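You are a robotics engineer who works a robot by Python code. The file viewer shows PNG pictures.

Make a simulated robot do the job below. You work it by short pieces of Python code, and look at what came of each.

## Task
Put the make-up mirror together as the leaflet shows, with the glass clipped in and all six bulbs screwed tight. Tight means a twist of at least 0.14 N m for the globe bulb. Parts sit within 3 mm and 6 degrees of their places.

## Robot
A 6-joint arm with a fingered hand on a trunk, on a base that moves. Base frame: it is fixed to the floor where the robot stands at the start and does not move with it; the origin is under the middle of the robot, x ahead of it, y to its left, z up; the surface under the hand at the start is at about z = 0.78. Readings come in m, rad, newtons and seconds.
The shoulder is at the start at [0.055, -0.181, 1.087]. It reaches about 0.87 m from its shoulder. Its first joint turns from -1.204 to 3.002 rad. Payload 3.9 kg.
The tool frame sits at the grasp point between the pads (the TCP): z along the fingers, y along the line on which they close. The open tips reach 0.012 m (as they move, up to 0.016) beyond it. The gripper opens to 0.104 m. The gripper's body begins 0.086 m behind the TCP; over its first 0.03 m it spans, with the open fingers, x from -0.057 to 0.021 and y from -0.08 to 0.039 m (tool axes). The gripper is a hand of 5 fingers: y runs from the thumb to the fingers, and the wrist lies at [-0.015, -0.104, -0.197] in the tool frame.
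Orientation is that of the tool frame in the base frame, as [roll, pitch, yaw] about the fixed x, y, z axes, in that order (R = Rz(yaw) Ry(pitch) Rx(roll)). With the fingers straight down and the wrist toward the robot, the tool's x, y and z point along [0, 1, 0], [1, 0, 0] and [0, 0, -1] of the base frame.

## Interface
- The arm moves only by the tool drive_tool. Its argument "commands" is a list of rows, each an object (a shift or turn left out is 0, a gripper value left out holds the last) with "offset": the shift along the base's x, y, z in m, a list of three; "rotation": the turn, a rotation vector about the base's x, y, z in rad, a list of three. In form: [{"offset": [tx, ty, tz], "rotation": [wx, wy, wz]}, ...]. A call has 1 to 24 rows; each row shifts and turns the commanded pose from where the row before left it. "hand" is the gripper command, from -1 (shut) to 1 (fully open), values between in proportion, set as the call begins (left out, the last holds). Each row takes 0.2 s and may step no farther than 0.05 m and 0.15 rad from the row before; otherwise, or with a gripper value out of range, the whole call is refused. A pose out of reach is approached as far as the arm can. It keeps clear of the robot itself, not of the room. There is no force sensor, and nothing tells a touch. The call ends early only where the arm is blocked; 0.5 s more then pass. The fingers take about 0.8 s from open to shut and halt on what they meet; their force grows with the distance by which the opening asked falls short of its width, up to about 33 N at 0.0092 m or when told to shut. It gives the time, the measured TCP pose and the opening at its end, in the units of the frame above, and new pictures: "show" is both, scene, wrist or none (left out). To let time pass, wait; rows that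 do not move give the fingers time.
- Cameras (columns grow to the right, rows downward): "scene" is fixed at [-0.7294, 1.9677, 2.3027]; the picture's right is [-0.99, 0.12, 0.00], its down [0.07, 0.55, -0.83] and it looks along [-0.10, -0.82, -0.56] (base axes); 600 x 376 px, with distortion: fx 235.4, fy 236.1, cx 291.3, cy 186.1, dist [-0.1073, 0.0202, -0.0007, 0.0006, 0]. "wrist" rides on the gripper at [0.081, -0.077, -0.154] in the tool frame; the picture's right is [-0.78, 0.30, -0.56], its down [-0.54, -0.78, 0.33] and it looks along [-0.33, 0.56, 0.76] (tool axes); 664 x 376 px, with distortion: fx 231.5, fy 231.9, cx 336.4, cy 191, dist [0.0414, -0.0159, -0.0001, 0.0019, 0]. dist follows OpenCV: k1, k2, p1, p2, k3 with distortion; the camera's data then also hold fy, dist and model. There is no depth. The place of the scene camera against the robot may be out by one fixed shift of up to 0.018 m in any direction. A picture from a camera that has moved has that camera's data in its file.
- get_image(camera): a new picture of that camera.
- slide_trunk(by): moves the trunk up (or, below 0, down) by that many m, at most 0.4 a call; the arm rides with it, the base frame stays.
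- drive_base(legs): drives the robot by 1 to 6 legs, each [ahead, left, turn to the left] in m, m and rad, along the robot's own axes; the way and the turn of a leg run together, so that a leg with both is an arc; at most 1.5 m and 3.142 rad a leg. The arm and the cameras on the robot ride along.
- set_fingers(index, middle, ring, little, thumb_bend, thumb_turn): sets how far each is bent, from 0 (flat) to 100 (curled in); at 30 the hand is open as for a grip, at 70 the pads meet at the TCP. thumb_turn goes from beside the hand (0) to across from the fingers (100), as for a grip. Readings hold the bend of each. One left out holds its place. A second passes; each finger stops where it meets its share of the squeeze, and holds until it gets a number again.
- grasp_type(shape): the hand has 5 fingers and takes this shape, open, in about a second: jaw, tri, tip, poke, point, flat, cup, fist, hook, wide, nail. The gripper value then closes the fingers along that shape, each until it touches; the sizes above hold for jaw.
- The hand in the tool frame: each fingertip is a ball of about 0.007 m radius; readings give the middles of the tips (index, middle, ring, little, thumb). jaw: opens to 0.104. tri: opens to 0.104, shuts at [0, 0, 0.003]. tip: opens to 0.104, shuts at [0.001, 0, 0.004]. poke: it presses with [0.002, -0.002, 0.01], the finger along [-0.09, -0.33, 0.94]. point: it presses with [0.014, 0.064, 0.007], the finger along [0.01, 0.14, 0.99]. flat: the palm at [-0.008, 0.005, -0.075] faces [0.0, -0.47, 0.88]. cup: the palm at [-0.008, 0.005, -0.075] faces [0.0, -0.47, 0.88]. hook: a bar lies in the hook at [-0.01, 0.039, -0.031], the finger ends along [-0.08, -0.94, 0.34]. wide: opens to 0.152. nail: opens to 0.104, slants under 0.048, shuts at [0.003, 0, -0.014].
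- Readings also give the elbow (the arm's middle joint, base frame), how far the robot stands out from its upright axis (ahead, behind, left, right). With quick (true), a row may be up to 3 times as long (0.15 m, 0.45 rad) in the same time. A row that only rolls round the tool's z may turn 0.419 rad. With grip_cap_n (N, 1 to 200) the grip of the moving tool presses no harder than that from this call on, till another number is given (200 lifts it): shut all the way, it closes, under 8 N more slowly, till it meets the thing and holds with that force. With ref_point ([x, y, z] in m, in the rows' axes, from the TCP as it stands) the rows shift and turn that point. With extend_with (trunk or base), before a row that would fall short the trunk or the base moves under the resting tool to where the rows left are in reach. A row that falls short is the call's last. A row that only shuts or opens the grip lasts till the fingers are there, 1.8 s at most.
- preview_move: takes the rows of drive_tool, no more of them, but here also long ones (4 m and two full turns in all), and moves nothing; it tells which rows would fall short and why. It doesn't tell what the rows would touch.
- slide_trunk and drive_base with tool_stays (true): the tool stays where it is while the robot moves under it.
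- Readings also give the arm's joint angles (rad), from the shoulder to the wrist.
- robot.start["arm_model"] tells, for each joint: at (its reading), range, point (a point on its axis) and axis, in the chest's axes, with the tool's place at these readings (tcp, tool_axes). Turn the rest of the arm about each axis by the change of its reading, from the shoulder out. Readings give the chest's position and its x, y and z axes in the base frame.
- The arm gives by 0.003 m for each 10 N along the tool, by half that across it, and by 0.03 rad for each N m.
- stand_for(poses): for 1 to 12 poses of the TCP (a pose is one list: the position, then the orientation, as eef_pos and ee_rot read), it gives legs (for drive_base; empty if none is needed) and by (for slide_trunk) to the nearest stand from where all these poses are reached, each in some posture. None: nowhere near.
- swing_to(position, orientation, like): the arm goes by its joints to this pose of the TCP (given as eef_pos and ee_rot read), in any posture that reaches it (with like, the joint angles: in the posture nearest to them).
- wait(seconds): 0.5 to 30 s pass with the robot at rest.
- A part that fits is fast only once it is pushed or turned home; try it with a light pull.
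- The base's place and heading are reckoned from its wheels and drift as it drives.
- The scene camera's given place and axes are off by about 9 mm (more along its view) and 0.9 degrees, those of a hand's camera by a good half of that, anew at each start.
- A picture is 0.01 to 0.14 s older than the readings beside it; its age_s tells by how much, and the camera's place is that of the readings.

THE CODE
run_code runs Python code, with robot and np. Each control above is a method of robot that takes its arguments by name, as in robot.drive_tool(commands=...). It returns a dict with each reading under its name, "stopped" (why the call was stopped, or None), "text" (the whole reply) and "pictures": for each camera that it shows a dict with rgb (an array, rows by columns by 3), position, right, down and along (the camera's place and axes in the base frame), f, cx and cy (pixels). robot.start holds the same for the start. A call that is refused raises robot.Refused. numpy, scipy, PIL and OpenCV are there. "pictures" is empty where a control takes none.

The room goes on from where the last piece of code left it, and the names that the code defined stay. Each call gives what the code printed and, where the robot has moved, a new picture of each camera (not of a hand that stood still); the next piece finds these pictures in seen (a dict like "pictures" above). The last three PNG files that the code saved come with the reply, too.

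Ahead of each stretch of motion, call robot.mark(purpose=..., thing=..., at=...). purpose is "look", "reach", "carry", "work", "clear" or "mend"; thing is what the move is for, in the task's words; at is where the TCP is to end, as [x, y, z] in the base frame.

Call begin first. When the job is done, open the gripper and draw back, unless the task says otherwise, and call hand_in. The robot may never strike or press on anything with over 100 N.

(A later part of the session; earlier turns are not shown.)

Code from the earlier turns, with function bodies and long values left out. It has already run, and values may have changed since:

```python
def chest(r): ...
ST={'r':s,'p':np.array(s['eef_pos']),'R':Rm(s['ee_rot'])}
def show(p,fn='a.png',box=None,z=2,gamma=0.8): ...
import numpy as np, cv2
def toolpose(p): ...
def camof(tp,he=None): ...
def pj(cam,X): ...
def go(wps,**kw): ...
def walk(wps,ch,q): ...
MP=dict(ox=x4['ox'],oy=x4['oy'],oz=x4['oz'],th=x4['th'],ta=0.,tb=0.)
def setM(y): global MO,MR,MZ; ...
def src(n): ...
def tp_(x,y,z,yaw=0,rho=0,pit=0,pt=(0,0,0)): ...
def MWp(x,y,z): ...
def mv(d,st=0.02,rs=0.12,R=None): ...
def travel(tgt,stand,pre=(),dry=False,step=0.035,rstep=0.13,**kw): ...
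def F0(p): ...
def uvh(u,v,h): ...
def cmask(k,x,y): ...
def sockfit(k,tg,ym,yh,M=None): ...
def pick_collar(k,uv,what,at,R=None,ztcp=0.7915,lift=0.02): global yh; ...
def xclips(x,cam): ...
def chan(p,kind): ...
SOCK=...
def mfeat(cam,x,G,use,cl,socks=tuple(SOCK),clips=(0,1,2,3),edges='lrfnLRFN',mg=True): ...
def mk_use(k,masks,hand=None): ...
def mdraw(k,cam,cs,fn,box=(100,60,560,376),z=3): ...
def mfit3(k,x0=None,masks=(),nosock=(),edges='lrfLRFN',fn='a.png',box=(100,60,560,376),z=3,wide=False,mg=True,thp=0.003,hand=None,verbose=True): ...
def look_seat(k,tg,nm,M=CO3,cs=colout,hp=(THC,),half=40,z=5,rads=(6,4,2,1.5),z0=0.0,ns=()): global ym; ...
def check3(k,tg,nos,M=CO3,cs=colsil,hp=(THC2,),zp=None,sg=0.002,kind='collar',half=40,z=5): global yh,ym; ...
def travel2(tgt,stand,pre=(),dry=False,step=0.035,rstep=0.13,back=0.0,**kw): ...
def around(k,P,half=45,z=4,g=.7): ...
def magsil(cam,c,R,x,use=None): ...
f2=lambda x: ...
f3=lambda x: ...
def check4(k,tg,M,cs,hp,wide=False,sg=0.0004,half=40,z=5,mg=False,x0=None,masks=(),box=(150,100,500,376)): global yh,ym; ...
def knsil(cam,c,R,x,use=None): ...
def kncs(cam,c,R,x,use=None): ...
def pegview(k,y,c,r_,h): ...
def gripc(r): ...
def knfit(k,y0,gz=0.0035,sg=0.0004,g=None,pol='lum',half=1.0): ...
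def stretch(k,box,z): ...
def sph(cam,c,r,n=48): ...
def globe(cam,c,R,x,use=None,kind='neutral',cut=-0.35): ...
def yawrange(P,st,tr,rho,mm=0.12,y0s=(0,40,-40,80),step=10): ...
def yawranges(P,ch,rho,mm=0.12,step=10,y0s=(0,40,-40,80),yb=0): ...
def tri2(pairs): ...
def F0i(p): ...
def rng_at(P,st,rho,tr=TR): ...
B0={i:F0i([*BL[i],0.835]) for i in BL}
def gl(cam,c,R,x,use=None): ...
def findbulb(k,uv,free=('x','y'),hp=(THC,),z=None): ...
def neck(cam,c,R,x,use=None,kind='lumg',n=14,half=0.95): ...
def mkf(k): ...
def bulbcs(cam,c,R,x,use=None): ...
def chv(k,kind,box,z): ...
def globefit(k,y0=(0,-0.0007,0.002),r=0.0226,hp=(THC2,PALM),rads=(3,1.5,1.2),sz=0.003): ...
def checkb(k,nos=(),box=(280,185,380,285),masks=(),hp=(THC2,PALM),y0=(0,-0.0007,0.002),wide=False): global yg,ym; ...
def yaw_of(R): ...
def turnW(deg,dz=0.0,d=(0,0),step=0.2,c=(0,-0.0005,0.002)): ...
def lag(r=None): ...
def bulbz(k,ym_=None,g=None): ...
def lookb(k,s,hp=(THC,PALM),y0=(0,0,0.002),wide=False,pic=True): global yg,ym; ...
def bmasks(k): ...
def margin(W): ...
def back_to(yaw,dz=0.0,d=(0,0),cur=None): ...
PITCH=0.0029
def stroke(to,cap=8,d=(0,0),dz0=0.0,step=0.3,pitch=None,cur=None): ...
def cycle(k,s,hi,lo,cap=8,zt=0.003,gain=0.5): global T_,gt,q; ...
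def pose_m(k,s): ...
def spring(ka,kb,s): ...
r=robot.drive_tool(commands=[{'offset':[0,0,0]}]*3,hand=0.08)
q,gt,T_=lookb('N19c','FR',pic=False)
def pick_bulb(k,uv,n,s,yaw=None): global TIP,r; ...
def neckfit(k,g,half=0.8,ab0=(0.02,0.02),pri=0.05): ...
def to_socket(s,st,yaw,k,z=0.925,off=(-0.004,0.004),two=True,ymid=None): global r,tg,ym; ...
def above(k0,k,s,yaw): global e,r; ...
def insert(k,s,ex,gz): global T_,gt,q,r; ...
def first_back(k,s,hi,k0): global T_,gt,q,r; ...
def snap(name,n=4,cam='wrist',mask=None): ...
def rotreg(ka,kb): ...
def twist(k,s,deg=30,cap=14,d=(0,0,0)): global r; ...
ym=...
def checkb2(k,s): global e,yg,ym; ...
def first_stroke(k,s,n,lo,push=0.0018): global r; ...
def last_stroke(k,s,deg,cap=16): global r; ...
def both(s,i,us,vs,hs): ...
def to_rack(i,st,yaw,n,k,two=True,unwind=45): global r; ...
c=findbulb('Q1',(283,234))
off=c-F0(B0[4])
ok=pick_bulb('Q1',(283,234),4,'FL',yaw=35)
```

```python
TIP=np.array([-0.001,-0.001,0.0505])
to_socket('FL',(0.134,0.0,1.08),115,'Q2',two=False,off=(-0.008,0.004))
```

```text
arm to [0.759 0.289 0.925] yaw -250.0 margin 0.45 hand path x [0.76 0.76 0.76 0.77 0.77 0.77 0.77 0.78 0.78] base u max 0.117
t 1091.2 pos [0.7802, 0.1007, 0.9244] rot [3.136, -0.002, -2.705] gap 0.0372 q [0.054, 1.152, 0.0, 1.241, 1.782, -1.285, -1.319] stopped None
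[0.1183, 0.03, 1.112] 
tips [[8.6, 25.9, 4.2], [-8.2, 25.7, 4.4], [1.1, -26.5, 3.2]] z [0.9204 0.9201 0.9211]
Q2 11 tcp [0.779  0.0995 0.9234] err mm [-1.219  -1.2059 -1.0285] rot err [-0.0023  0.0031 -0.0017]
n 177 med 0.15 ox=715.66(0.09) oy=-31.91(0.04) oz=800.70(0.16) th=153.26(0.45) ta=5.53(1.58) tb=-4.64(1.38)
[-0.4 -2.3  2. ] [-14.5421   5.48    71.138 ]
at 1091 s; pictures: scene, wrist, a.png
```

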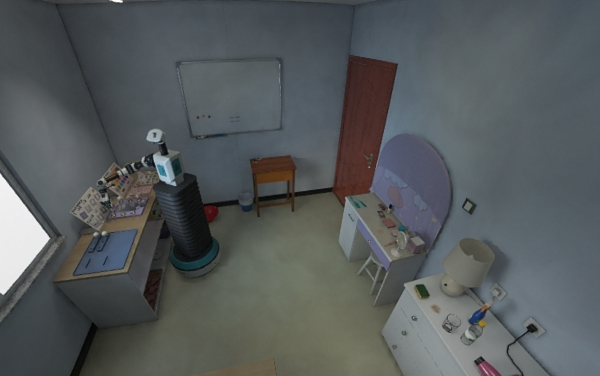

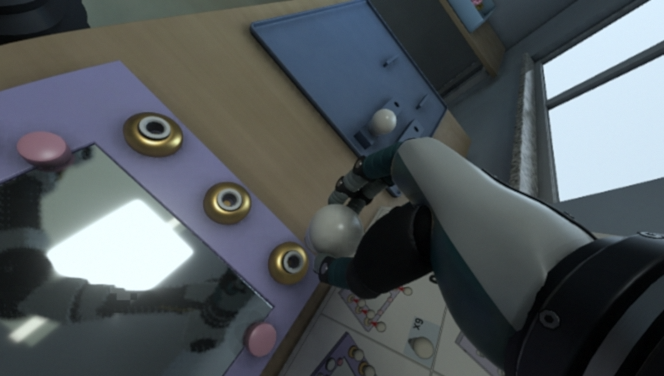

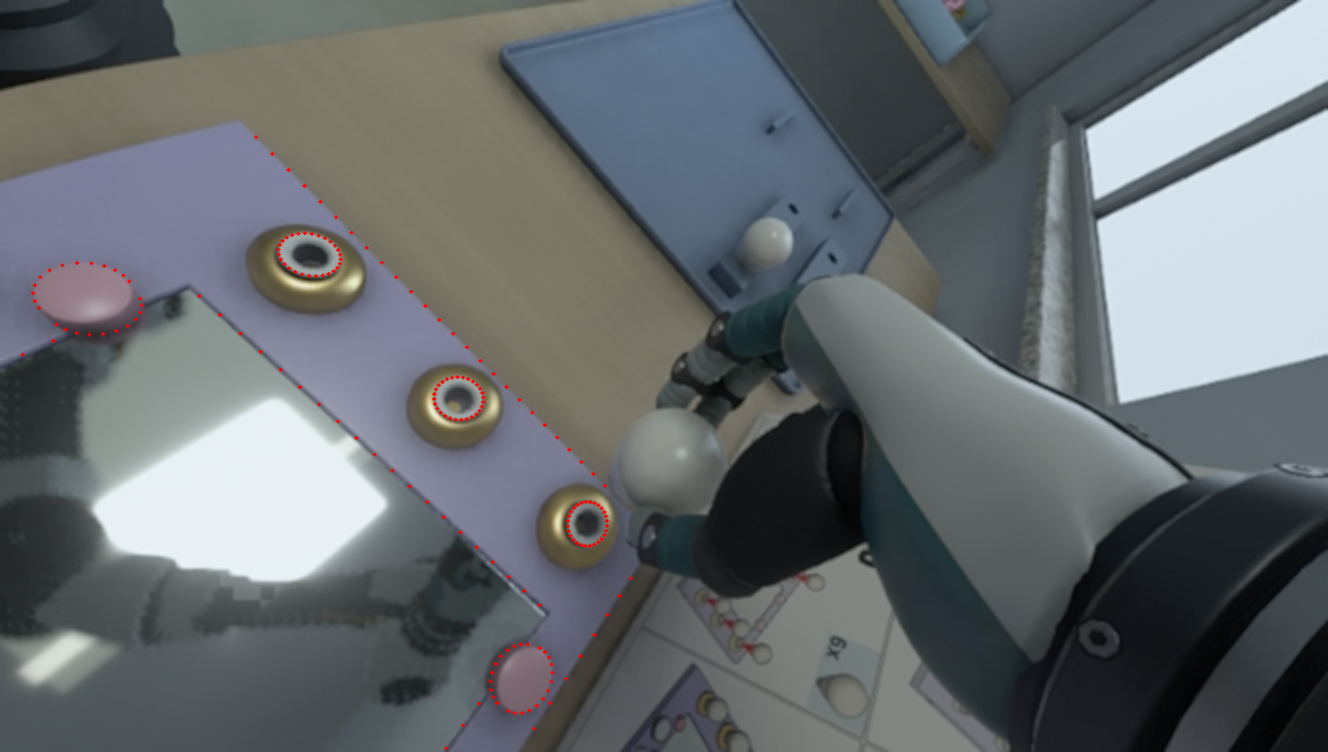

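```python
for n in ['above','insert','first_stroke','first_back','cycle','last_stroke','to_rack','pick_bulb','to_socket','twist']:
    try:
        print('#####',n); print(src(n))
    except Exception as e: print(n,e)
```

```text
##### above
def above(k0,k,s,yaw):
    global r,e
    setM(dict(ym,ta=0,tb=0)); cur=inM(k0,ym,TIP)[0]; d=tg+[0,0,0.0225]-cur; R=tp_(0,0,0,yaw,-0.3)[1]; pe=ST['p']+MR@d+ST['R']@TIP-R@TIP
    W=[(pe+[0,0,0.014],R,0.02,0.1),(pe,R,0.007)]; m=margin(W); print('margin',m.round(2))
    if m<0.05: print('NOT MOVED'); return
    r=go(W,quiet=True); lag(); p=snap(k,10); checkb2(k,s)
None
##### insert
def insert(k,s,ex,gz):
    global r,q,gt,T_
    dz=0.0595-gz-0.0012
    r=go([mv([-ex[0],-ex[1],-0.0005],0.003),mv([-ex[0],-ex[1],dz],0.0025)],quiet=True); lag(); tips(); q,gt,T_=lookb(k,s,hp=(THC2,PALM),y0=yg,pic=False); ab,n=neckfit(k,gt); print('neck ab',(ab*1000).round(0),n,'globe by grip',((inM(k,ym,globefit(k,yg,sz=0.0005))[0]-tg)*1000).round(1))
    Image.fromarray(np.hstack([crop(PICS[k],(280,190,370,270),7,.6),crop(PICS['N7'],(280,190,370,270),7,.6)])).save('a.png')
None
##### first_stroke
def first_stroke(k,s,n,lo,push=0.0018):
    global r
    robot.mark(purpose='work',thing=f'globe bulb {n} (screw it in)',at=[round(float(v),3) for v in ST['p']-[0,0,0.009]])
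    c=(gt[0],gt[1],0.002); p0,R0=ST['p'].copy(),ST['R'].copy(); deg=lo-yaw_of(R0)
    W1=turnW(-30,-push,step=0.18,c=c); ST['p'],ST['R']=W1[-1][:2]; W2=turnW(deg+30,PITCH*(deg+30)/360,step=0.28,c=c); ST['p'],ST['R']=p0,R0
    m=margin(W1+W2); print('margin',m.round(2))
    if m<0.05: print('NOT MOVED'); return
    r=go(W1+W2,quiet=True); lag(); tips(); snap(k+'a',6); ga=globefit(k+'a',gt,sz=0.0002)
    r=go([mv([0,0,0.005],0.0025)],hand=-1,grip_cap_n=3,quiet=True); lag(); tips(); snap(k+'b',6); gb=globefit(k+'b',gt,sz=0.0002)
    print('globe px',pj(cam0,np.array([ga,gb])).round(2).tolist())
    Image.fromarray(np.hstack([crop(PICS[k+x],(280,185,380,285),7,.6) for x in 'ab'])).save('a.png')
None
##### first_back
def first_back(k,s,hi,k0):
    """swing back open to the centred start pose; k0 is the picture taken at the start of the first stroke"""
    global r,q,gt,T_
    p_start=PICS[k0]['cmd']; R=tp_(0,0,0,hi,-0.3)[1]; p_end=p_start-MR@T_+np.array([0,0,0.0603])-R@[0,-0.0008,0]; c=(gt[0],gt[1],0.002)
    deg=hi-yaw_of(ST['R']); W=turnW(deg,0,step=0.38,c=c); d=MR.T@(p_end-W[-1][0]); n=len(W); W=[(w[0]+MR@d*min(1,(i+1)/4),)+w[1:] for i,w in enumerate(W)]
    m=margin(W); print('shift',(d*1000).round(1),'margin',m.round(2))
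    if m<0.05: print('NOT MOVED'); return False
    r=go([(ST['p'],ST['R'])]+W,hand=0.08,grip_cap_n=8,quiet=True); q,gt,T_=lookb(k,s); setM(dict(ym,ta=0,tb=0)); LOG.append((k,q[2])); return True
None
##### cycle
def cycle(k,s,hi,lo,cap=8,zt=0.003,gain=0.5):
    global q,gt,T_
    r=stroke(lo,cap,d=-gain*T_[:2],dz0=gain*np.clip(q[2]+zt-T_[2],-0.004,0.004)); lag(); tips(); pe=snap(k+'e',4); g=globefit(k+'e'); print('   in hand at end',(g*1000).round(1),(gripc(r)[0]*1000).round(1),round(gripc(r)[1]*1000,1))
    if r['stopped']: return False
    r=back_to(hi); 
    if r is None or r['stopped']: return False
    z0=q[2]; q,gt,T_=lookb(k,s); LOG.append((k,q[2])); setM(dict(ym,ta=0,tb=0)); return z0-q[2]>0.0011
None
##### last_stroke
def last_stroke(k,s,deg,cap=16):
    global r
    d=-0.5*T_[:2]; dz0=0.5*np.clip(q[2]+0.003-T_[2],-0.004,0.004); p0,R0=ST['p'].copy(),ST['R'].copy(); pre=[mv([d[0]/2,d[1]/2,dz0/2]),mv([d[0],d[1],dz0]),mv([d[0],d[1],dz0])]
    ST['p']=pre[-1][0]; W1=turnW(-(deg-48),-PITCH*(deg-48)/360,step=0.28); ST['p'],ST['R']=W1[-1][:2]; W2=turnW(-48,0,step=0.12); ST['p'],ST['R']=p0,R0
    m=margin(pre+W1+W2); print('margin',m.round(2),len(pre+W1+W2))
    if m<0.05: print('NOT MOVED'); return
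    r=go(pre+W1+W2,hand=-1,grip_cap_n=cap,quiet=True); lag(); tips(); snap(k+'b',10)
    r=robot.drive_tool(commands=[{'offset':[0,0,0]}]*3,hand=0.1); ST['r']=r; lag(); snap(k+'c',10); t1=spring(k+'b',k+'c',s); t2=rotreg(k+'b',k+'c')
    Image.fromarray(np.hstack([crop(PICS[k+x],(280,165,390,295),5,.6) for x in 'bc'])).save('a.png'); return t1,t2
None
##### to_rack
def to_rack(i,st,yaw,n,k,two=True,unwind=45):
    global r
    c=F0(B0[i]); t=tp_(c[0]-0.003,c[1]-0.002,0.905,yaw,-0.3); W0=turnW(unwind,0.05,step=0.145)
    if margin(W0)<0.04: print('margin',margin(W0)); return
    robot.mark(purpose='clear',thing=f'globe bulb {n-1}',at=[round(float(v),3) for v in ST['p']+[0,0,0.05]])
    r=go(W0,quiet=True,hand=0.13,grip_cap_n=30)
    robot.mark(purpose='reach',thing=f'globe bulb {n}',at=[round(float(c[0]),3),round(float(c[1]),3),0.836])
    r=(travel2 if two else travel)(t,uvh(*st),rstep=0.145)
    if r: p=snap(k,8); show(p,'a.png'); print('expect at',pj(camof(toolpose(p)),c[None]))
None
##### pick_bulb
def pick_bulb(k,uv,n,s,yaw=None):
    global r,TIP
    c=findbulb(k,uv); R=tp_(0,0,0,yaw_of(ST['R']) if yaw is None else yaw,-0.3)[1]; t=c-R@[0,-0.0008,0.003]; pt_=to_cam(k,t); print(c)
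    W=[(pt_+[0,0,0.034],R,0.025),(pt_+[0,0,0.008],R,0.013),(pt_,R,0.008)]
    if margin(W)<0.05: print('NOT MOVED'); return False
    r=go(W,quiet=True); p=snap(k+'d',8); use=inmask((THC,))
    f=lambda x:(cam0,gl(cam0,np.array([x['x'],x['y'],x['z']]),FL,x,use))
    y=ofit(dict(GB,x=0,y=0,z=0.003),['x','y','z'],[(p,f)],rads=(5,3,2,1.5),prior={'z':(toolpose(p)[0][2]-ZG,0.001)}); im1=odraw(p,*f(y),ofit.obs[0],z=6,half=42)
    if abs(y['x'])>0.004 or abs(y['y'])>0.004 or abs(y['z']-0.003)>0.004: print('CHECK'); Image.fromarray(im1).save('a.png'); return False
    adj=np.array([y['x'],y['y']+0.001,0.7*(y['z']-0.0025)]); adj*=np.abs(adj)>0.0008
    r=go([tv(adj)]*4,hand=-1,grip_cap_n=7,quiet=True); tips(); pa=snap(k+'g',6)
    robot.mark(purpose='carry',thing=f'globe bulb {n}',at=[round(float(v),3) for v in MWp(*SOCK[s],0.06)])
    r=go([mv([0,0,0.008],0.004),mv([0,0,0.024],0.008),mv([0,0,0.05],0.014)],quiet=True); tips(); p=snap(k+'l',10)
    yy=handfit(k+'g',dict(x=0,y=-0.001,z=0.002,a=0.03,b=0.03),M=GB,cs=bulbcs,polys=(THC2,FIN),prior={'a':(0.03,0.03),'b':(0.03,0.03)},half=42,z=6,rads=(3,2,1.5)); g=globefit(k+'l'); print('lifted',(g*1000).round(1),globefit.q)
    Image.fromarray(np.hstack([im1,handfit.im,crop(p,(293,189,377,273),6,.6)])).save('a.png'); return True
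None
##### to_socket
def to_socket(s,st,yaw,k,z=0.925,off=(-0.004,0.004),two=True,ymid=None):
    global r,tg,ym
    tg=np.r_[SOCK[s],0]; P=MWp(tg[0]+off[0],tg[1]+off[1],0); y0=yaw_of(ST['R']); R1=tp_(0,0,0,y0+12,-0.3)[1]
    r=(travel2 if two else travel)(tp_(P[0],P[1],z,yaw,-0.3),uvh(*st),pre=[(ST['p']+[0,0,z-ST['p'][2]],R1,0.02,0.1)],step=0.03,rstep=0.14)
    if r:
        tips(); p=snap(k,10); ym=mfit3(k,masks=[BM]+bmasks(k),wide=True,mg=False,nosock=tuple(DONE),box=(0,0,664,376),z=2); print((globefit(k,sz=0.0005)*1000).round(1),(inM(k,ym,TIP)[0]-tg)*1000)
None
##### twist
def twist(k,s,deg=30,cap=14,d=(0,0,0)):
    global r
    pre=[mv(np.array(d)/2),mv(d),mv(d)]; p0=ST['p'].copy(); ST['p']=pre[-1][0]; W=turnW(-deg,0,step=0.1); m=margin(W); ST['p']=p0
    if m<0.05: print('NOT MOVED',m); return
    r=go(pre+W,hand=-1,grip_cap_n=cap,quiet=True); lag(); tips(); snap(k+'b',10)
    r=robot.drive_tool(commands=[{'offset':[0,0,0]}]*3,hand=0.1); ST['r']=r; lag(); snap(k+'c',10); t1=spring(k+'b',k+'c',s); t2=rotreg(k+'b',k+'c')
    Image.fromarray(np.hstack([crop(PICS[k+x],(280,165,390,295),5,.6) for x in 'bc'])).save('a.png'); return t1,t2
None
at 1091 s; pictures: none, as the robot has not moved
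```

```python
for n in ['checkb2','stroke','back_to','lookb','turnW','go','margin','travel','travel2']:
    print('#####',n); print(src(n))
print(rng_at(MWp(*SOCK['FL'],0.06),None,0) if False else '')
above('Q2','Q3','FL',123)
```

```text
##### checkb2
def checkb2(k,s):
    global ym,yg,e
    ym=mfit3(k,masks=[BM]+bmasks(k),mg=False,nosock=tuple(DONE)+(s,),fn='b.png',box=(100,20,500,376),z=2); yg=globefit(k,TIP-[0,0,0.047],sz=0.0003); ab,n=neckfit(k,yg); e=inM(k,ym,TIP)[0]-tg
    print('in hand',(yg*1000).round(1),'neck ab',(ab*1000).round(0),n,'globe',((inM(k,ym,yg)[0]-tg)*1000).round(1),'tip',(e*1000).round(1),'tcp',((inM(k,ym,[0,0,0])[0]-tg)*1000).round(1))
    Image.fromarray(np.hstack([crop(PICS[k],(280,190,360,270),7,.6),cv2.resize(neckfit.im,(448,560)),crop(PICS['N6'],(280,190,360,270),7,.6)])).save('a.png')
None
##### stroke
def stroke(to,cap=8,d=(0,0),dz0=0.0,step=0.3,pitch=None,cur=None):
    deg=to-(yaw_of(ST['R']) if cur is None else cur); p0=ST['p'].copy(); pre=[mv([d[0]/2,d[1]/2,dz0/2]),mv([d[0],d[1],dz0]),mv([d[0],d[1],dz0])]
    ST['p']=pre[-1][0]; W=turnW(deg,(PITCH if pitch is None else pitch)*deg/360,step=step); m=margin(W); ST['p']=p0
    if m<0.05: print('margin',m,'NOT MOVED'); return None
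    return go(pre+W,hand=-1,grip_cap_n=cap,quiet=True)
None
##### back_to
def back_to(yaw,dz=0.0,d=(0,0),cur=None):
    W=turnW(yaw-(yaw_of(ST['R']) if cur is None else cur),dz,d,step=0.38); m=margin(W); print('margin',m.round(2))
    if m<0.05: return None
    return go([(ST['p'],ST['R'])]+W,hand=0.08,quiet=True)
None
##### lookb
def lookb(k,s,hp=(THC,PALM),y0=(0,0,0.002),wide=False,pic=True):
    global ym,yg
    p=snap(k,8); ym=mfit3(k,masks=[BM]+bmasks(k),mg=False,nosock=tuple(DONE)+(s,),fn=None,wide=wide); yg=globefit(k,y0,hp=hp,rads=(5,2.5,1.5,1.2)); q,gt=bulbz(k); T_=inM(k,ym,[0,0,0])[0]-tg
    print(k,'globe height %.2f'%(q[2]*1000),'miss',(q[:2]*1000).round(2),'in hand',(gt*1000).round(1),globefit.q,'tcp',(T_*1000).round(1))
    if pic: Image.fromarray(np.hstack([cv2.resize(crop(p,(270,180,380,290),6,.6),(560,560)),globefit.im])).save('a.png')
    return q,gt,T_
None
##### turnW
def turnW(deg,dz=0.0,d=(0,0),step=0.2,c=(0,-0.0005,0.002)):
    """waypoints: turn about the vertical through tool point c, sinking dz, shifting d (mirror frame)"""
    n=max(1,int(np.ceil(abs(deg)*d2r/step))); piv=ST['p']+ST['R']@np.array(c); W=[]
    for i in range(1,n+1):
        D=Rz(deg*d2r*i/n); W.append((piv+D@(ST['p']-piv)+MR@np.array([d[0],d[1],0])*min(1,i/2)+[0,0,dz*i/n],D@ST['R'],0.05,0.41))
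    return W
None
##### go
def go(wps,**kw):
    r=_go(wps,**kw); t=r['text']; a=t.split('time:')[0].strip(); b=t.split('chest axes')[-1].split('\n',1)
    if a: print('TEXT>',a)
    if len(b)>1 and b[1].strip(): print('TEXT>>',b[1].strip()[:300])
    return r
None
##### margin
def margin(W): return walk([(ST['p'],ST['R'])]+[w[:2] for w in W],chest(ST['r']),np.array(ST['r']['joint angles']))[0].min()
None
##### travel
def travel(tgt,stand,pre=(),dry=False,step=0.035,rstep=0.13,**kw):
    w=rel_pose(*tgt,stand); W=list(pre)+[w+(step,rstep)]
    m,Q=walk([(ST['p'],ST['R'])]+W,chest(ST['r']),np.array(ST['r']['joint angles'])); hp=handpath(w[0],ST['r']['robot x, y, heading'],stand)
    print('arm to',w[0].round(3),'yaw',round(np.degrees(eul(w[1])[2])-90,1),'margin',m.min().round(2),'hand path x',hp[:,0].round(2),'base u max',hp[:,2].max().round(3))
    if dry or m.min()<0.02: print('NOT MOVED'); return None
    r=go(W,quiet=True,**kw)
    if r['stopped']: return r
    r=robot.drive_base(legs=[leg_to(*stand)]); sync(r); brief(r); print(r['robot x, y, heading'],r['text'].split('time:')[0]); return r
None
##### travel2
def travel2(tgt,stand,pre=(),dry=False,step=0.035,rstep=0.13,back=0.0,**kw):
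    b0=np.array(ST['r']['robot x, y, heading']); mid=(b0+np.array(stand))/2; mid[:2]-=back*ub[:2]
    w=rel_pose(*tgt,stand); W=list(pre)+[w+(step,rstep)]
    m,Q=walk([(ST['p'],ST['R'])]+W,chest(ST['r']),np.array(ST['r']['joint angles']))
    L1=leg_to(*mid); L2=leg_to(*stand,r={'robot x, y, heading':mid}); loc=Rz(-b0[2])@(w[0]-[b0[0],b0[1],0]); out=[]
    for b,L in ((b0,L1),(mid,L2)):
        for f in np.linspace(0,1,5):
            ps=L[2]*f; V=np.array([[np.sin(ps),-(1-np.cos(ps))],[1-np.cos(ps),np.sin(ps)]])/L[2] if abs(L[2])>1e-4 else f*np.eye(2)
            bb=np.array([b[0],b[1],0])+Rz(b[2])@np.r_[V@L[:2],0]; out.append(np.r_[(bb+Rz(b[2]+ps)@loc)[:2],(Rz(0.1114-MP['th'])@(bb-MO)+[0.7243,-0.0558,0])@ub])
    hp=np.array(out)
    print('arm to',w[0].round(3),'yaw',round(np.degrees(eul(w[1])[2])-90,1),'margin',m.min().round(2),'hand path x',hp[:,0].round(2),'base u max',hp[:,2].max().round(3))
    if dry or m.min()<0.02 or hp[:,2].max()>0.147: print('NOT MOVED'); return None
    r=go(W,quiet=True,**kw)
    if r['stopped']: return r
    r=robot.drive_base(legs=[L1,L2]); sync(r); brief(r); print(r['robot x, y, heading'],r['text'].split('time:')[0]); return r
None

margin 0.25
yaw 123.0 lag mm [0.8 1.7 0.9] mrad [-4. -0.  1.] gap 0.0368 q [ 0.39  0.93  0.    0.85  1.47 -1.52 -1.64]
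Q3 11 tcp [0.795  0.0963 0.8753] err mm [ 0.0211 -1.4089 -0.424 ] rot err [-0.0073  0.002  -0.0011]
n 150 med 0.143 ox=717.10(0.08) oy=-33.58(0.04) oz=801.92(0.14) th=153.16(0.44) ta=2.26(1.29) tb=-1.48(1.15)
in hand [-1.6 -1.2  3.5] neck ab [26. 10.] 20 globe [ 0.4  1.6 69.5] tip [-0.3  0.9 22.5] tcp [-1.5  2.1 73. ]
at 1093 s; pictures: scene, wrist, b.png, a.png
```

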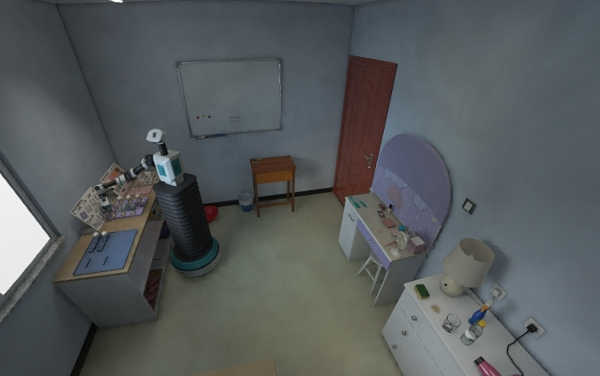

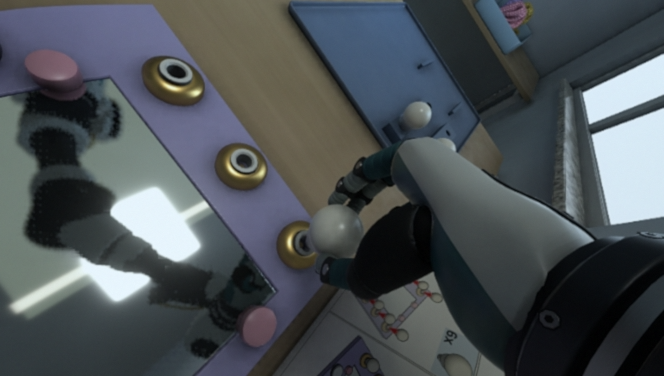

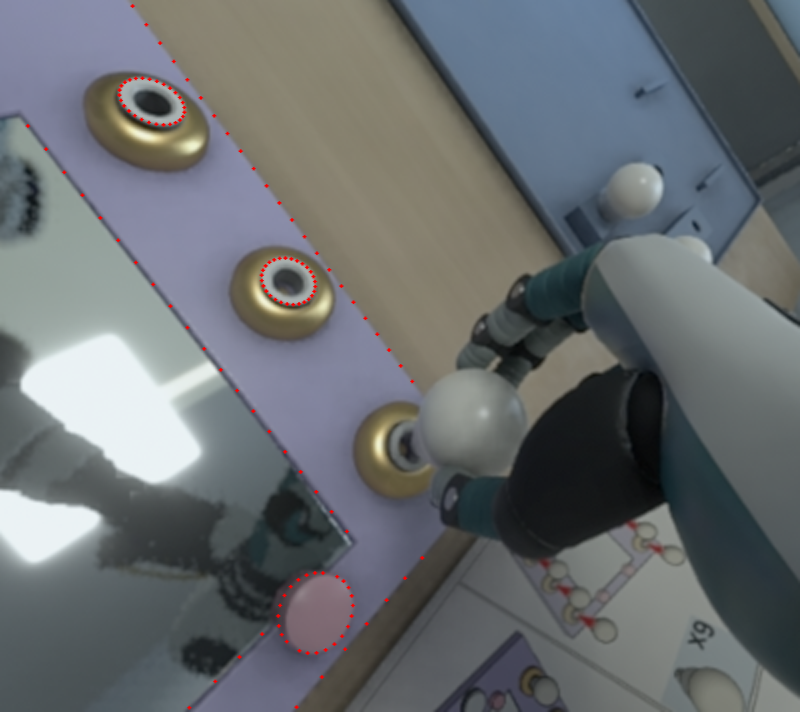

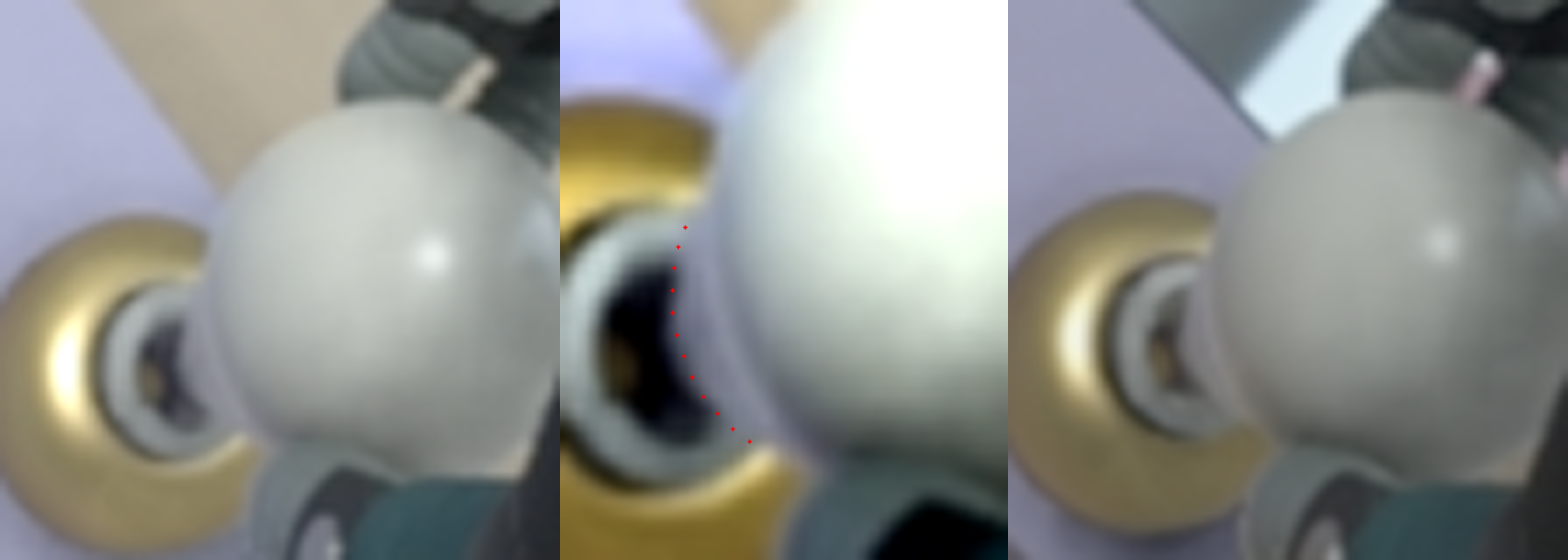

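```python
setM(dict(ym,ta=0,tb=0)); insert('Q4','FL',(0.0,0.0012),0.0695)
```

```text
yaw 123.0 lag mm [0.7 0.5 0.9] mrad [-1. -1.  3.] gap 0.0375 q [ 0.44  0.9   0.    0.77  1.43 -1.52 -1.69]
tips [[8.6, 25.9, 4.2], [-8.2, 25.7, 4.4], [1.0, -28.2, 2.1]] z [0.861  0.8608 0.8635]
Q4 9 tcp [0.7931 0.0949 0.865 ] err mm [-2.0673 -1.6647  0.4039] rot err [-0.0049  0.0031 -0.0016]
n 149 med 0.141 ox=714.83(0.09) oy=-33.37(0.04) oz=801.80(0.15) th=152.43(0.43) ta=2.81(1.34) tb=-1.38(1.13)
Q4 globe height 59.16 miss [-0.44  0.17] in hand [-0.8 -0.7  3.5] (34, 0.16) tcp [-1.5  0.5 62.7]
neck ab [ 37. -25.] 20 globe by grip [ 0.2  1.9 56.5]
at 1094 s; pictures: scene, wrist, a.png
```

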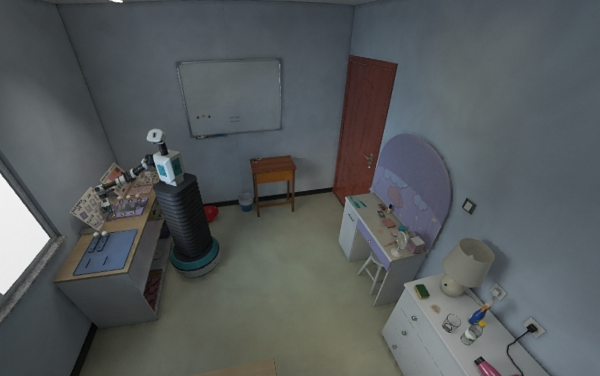

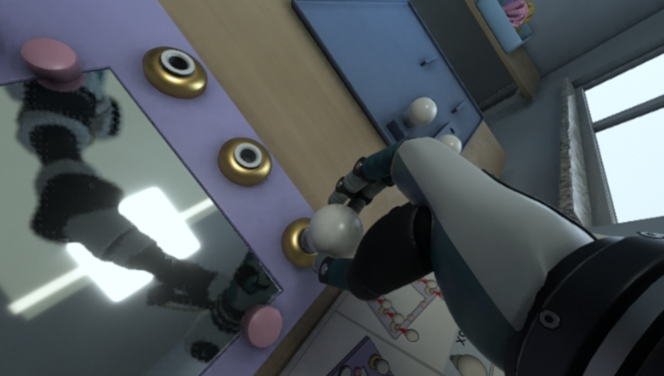

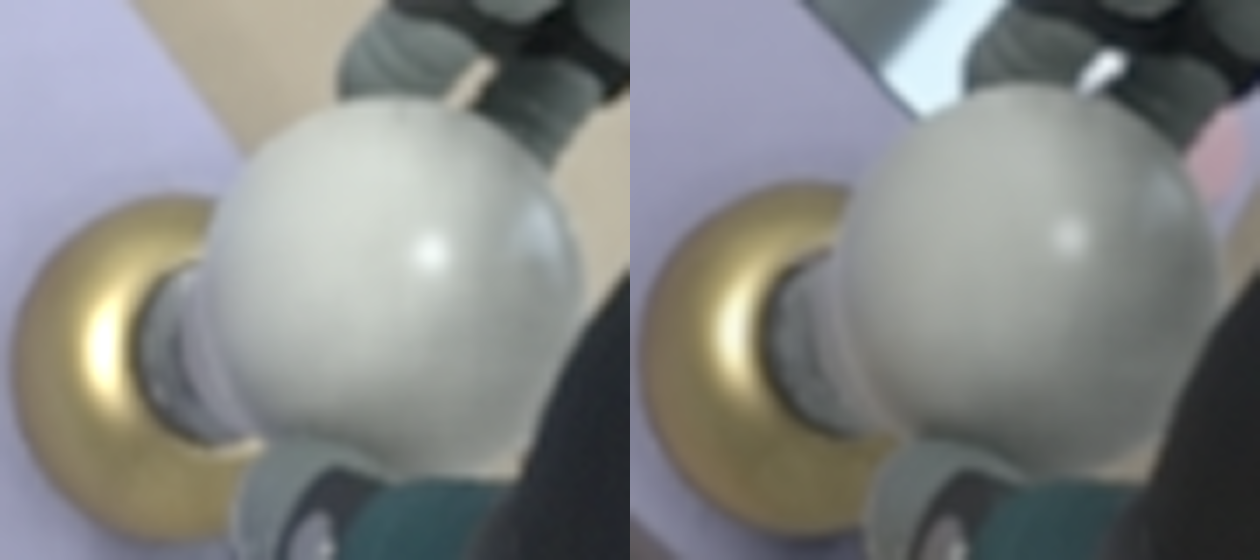

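```python
for lo in (-96,-100,-102,-104,-106):
    W=turnW(lo-123,-0.004,step=0.28); print(lo,margin(W).round(3))
for hi in (126,128,130,132):
    W=turnW(hi-123,-0.004,step=0.1); print(hi,margin(W).round(3))
```

```text
-96 0.147
-100 0.096
-102 0.063
-104 0.017
-106 -0.12
126 0.097
128 -0.016
130 -0.026
132 -0.035
at 1094 s; pictures: none, as the robot has not moved
```

```python
first_stroke('Q5','FL',4,-101)
```

```text
margin 0.07
yaw -101.0 lag mm [0.9 1.  3.2] mrad [ 4. -2. -3.] gap 0.0373 q [ 0.72  0.51  0.    0.56 -0.03 -1.84  2.42]
tips [[8.1, 23.5, 4.0], [-9.1, 24.9, 3.9], [-1.0, -27.8, 2.8]] z [0.8602 0.8603 0.8619]
Q5a 7 tcp [0.8001 0.095  0.8625] err mm [ 3.1076 -0.5744  1.3404] rot err [ 0.0027 -0.0062 -0.006 ]
yaw -101.0 lag mm [1.1 1.4 0.5] mrad [3. 2. 1.] gap 0.0379 q [ 0.7   0.51  0.    0.59 -0.02 -1.86  2.42]
tips [[9.3, 24.6, 3.6], [-9.1, 25.3, 3.4], [-0.9, -28.0, 2.4]] z [0.8629 0.8631 0.8645]
Q5b 7 tcp [0.8001 0.0957 0.8658] err mm [ 3.142   0.1464 -0.4205] rot err [ 0.0033 -0.0021  0.0003]
globe px [[336.25, 232.14], [334.17, 232.7]]
at 1099 s; pictures: scene, wrist, a.png
```

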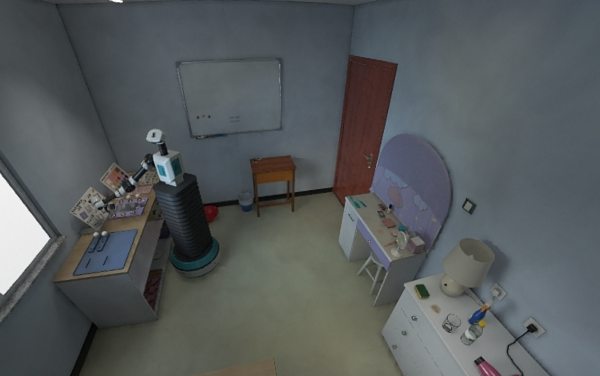

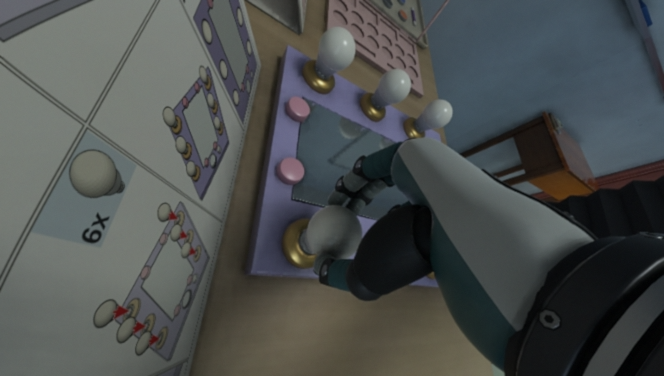

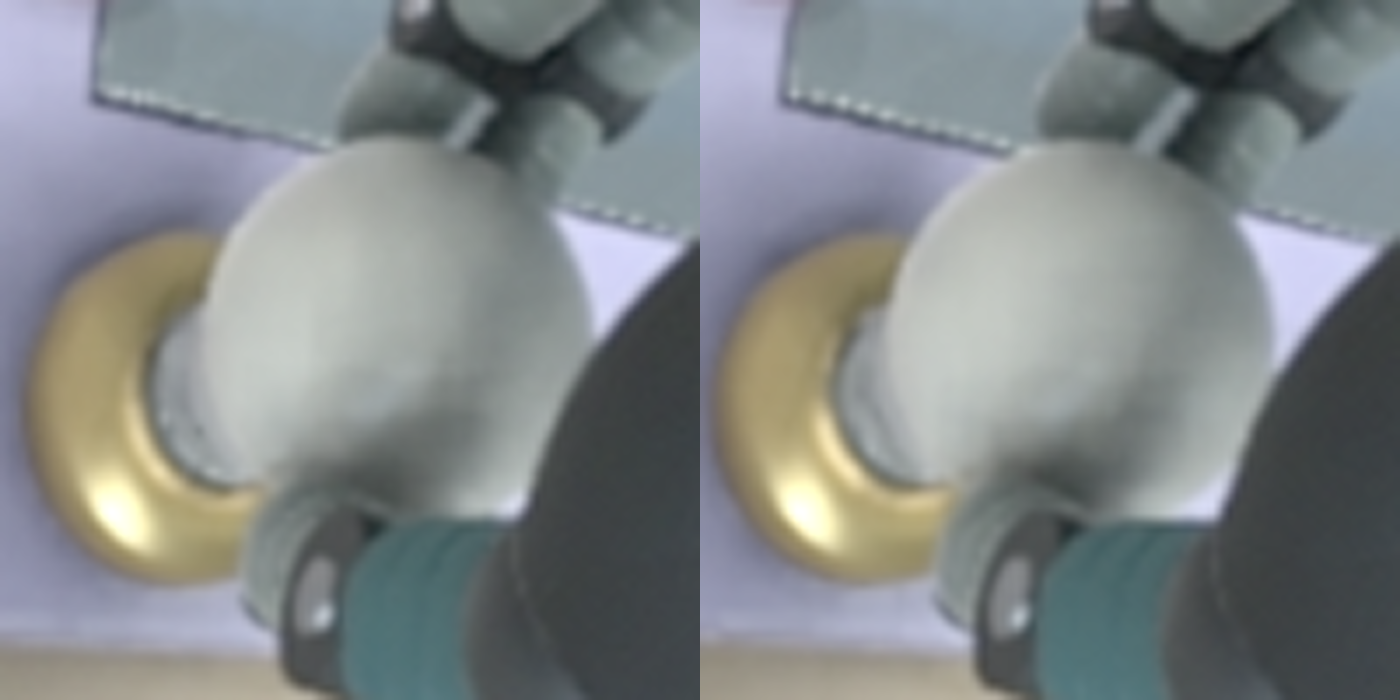

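```python
first_back('Q6','FL',125,'Q4')
```

```text
shift [ 1.2  0.2 -4. ] margin 0.1
Q6 9 tcp [0.7949 0.095  0.8618] err mm [-1.3769 -1.8907 -0.4072] rot err [-0.0051  0.0071 -0.0033]
n 151 med 0.139 ox=715.92(0.08) oy=-33.60(0.04) oz=801.06(0.15) th=153.13(0.43) ta=2.15(1.35) tb=-0.39(1.08)
Q6 globe height 57.46 miss [-0.44  0.15] in hand [-0.1 -0.6  2.9] (49, 0.22) tcp [-0.7  0.7 60.4]
at 1104 s; pictures: scene, wrist, a.png
```

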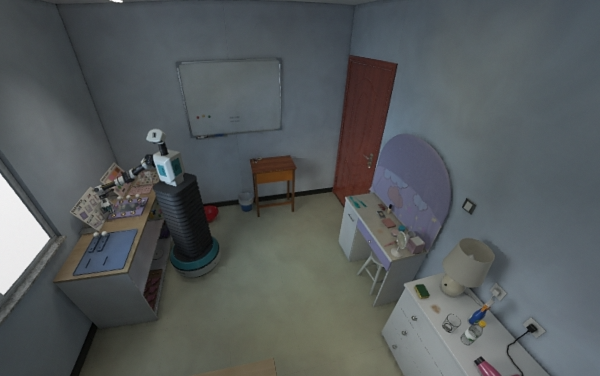

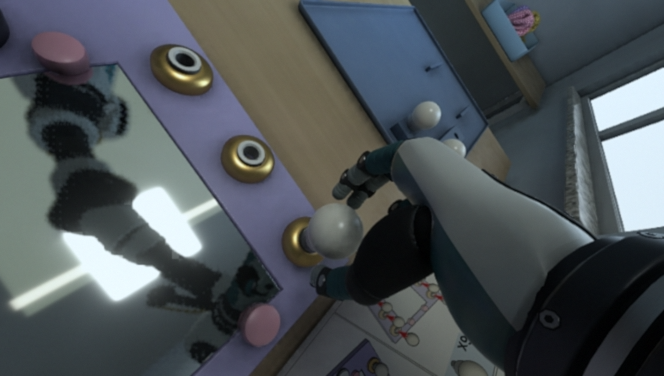

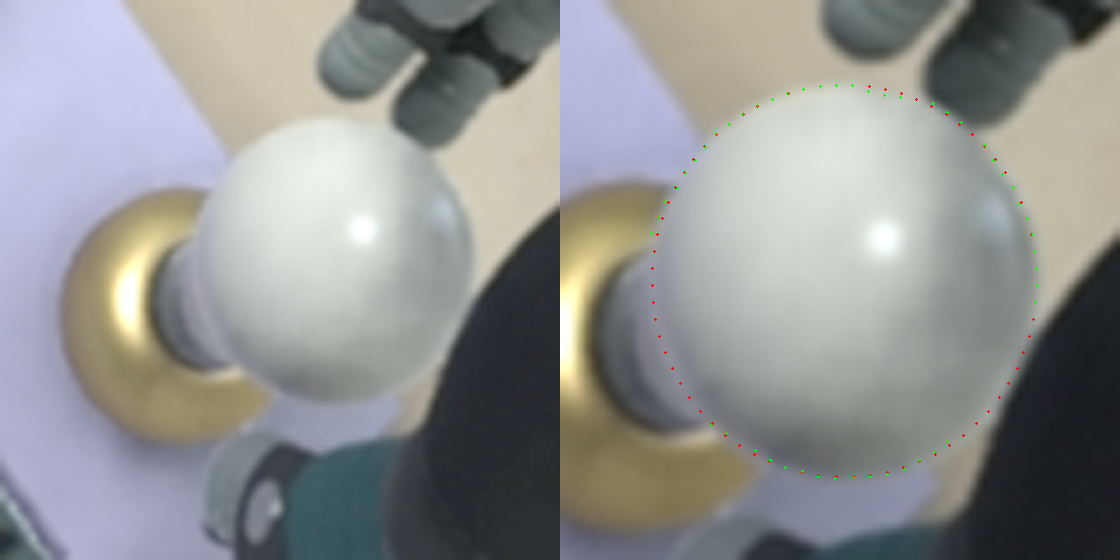

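```python
for k in ('Q7','Q8','Q9'):
    ok=cycle(k,'FL',125,-101)
    if not ok: print('stop at',k); break
```

```text
yaw -101.0 lag mm [-2.6  2.   1.3] mrad [ 3.  3. -2.] gap 0.0346 q [ 0.71  0.51  0.    0.56 -0.02 -1.85  2.42]
tips [[9.0, 24.6, 4.7], [-9.1, 24.7, 3.4], [0.6, -28.6, 3.5]] z [0.8568 0.8581 0.8584]
Q7e 5 tcp [0.7997 0.0961 0.8602] err mm [ 2.7837  0.4151 -0.1863] rot err [ 0.0029 -0.0032 -0.0034]
   in hand at end [ 0.3 -1.4  4.2] [-0.1 -1.2  3.9] 27.4
margin 0.06
Q7 9 tcp [0.7966 0.0955 0.8628] err mm [-0.0597 -1.1119  2.3859] rot err [-0.0067  0.0033 -0.0009]
n 151 med 0.134 ox=717.56(0.08) oy=-33.20(0.04) oz=802.40(0.14) th=153.22(0.41) ta=4.09(1.32) tb=-1.29(1.10)
Q7 globe height 55.50 miss [-0.44  0.15] in hand [ 0.2 -0.6  4.2] (52, 0.16) tcp [-0.5  0.9 59.7]
yaw -101.0 lag mm [0.5 0.8 3.4] mrad [-0. -2.  2.] gap 0.0371 q [ 0.7   0.51  0.    0.57 -0.03 -1.84  2.42]
tips [[9.4, 24.3, 3.7], [-9.0, 24.9, 4.2], [-1.2, -27.6, 3.5]] z [0.8575 0.8569 0.858 ]
Q8e 5 tcp [0.7995 0.0948 0.86  ] err mm [ 2.3024 -0.5838  2.0383] rot err [-0.0012 -0.0049  0.0015]
   in hand at end [-1.4 -1.3  5.1] [-0.2 -0.7  3.8] 26.9
margin 0.06
Q8 9 tcp [0.7943 0.0949 0.858 ] err mm [-2.7808 -1.3475  0.1089] rot err [-0.0037  0.0054  0.0043]
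n 149 med 0.155 ox=714.90(0.08) oy=-34.30(0.04) oz=800.42(0.15) th=151.66(0.45) ta=1.88(1.38) tb=-1.56(1.16)
Q8 globe height 53.85 miss [-0.39  0.13] in hand [ 0.5 -1.   3.4] (50, 0.16) tcp [-0.4  1.3 57.3]
margin -2.9285680940189653 NOT MOVED
yaw 125.0 lag mm [-0.3  1.3  1.9] mrad [2. 2. 8.] gap 0.0561 q [ 0.53  0.87  0.    0.65  1.36 -1.56 -1.79]
tips [[9.0, 34.9, 3.6], [-8.7, 35.0, 4.4], [0.4, -35.6, 4.0]] z [0.8561 0.8553 0.8559]
Q9e 5 tcp [0.7943 0.0949 0.858 ] err mm [-2.7808 -1.3475  0.1089] rot err [-0.0037  0.0054  0.0043]
Traceback (most recent call last):
  File "code639", line 2, in <module>
    ok=cycle(k,'FL',125,-101)
  File "code603", line 3, in cycle
    r=stroke(lo,cap,d=-gain*T_[:2],dz0=gain*np.clip(q[2]+zt-T_[2],-0.004,0.004)); lag(); tips(); pe=snap(k+'e',4); g=globefit(k+'e'); print('   in hand at end',(g*1000).round(1),(gripc(r)[0]*1000).round(1),round(gripc(r)[1]*1000,1))
                                                                                                                                                                                   ~~~~~^^^
  File "code572", line 2, in gripc
    ft=np.array(r['fingertips'])[[0,1,4]]; A=2*(ft[1:,:2]-ft[0,:2]); b=(ft[1:,:2]**2).sum(1)-(ft[0,:2]**2).sum(); c=np.linalg.solve(A,b); return np.r_[0.5*(c[0]+ft[:,0].mean()*0+ (ft[0,0]+ft[1,0])/2),c[1],ft[:,2].mean()],np.linalg.norm(ft[0,:2]-c)
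                ~^^^^^^^^^^^^^^
TypeError: 'NoneType' object is not subscriptable
at 1123 s; pictures: scene, wrist, a.png
```

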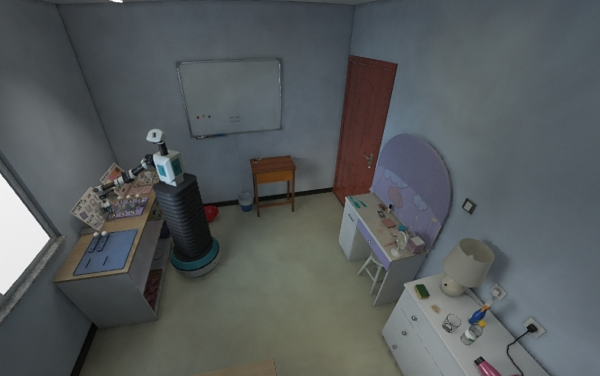

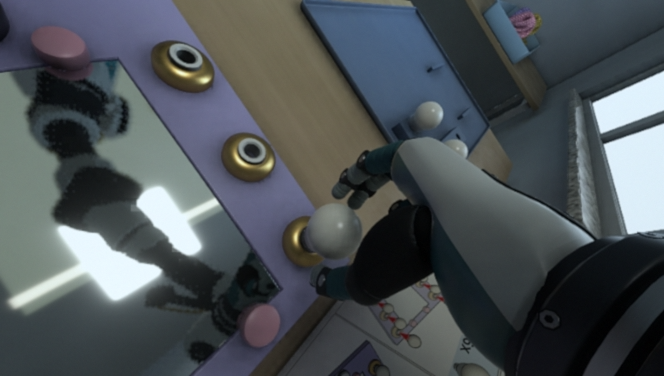

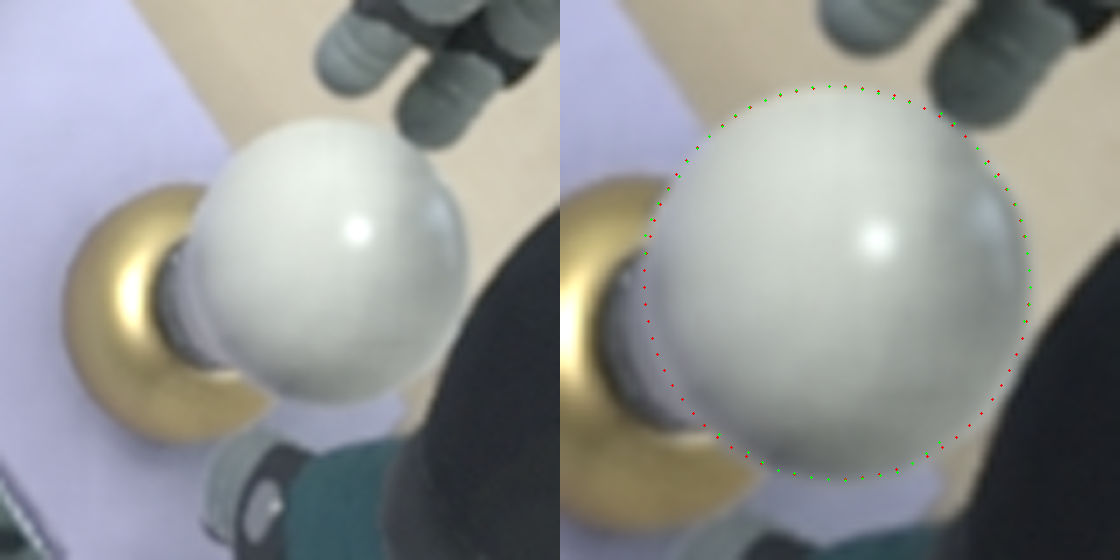

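```python
print(src('walk'))
r=ST['r']
d=-0.5*T_[:2]; dz0=0.5*np.clip(q[2]+0.003-T_[2],-0.004,0.004); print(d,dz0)
p0=ST['p'].copy(); ST['p']=mv([d[0],d[1],dz0])[0]; W=turnW(-226,-PITCH*226/360,step=0.3); ST['p']=p0
m,Q=walk([(ST['p'],ST['R'])]+[w[:2] for w in W],chest(ST['r']),np.array(ST['r']['joint angles']))
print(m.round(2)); print(np.array(Q).round(2))
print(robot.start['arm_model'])
```

```text
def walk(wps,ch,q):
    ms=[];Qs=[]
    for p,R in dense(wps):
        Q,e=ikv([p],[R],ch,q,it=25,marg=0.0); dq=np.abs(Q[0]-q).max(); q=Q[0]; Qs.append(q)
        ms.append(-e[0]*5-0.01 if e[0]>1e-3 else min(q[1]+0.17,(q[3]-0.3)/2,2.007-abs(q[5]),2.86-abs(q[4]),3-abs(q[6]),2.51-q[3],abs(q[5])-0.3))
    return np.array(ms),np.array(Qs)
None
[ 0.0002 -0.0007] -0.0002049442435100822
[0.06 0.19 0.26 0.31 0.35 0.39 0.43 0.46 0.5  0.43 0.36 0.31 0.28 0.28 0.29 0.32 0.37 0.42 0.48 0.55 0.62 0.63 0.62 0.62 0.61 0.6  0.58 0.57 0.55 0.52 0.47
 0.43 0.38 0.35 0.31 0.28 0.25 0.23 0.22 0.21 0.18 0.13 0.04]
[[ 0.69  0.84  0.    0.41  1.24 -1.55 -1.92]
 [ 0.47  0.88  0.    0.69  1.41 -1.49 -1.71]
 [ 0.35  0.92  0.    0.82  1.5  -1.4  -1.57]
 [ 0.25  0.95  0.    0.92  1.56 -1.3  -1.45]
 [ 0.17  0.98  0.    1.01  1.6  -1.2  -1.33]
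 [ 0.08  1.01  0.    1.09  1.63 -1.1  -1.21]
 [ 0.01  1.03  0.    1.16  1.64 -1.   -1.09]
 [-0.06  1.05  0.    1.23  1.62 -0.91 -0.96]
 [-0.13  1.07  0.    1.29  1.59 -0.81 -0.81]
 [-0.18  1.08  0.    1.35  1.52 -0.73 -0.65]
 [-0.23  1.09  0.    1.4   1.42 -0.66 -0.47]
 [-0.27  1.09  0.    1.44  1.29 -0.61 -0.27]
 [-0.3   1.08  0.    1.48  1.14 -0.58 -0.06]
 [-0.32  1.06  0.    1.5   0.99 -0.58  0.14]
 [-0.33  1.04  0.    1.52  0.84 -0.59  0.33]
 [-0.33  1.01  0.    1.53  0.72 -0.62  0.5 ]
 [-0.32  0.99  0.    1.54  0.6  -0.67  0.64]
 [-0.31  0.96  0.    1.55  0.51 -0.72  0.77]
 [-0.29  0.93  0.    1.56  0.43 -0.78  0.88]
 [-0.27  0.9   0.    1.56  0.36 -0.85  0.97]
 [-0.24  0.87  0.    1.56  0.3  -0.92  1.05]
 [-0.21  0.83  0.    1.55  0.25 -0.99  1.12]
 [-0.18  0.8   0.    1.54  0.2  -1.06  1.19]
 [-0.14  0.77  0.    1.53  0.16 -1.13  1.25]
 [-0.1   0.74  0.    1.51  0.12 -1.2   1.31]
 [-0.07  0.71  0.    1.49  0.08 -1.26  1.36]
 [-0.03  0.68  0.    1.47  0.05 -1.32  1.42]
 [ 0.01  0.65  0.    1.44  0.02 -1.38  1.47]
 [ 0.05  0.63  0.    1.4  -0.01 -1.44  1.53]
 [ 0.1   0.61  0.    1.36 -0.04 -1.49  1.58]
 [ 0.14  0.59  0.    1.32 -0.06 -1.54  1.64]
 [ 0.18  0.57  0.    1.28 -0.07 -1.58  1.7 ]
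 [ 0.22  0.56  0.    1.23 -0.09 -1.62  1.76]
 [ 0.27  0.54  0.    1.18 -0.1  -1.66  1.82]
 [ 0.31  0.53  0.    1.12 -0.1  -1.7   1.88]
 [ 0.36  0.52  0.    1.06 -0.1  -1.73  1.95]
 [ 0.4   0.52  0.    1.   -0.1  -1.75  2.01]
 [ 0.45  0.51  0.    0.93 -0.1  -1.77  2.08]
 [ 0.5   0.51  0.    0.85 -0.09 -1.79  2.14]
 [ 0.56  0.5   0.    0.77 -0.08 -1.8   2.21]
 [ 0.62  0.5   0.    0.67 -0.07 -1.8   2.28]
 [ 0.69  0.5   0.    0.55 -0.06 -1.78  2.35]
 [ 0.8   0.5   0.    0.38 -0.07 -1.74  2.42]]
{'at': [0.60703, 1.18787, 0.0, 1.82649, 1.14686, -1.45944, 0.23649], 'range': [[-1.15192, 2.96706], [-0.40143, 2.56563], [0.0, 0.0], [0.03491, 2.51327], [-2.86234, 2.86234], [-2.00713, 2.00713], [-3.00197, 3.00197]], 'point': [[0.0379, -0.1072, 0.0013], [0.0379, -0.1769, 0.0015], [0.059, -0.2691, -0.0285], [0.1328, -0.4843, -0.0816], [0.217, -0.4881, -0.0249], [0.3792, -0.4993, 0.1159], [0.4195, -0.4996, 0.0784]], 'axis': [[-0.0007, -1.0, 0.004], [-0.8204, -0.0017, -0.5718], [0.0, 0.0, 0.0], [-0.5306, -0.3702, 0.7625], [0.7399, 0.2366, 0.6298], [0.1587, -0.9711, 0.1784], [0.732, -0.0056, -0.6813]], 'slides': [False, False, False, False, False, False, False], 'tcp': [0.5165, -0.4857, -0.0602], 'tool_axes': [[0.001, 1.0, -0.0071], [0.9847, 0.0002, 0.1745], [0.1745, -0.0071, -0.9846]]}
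at 1123 s; pictures: none, as the robot has not moved
```

```python
print(src('_go'))
```

```text
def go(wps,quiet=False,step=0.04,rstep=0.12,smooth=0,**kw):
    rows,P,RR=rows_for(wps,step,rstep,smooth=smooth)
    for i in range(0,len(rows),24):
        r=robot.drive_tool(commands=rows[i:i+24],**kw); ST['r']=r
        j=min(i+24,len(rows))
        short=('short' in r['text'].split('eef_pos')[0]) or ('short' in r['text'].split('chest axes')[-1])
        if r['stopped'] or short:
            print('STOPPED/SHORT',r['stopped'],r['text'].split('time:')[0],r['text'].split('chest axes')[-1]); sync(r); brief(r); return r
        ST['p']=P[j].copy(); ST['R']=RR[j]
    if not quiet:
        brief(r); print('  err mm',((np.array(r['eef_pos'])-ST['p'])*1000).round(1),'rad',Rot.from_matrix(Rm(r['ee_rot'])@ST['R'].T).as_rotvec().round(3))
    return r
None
at 1123 s; pictures: none, as the robot has not moved
```

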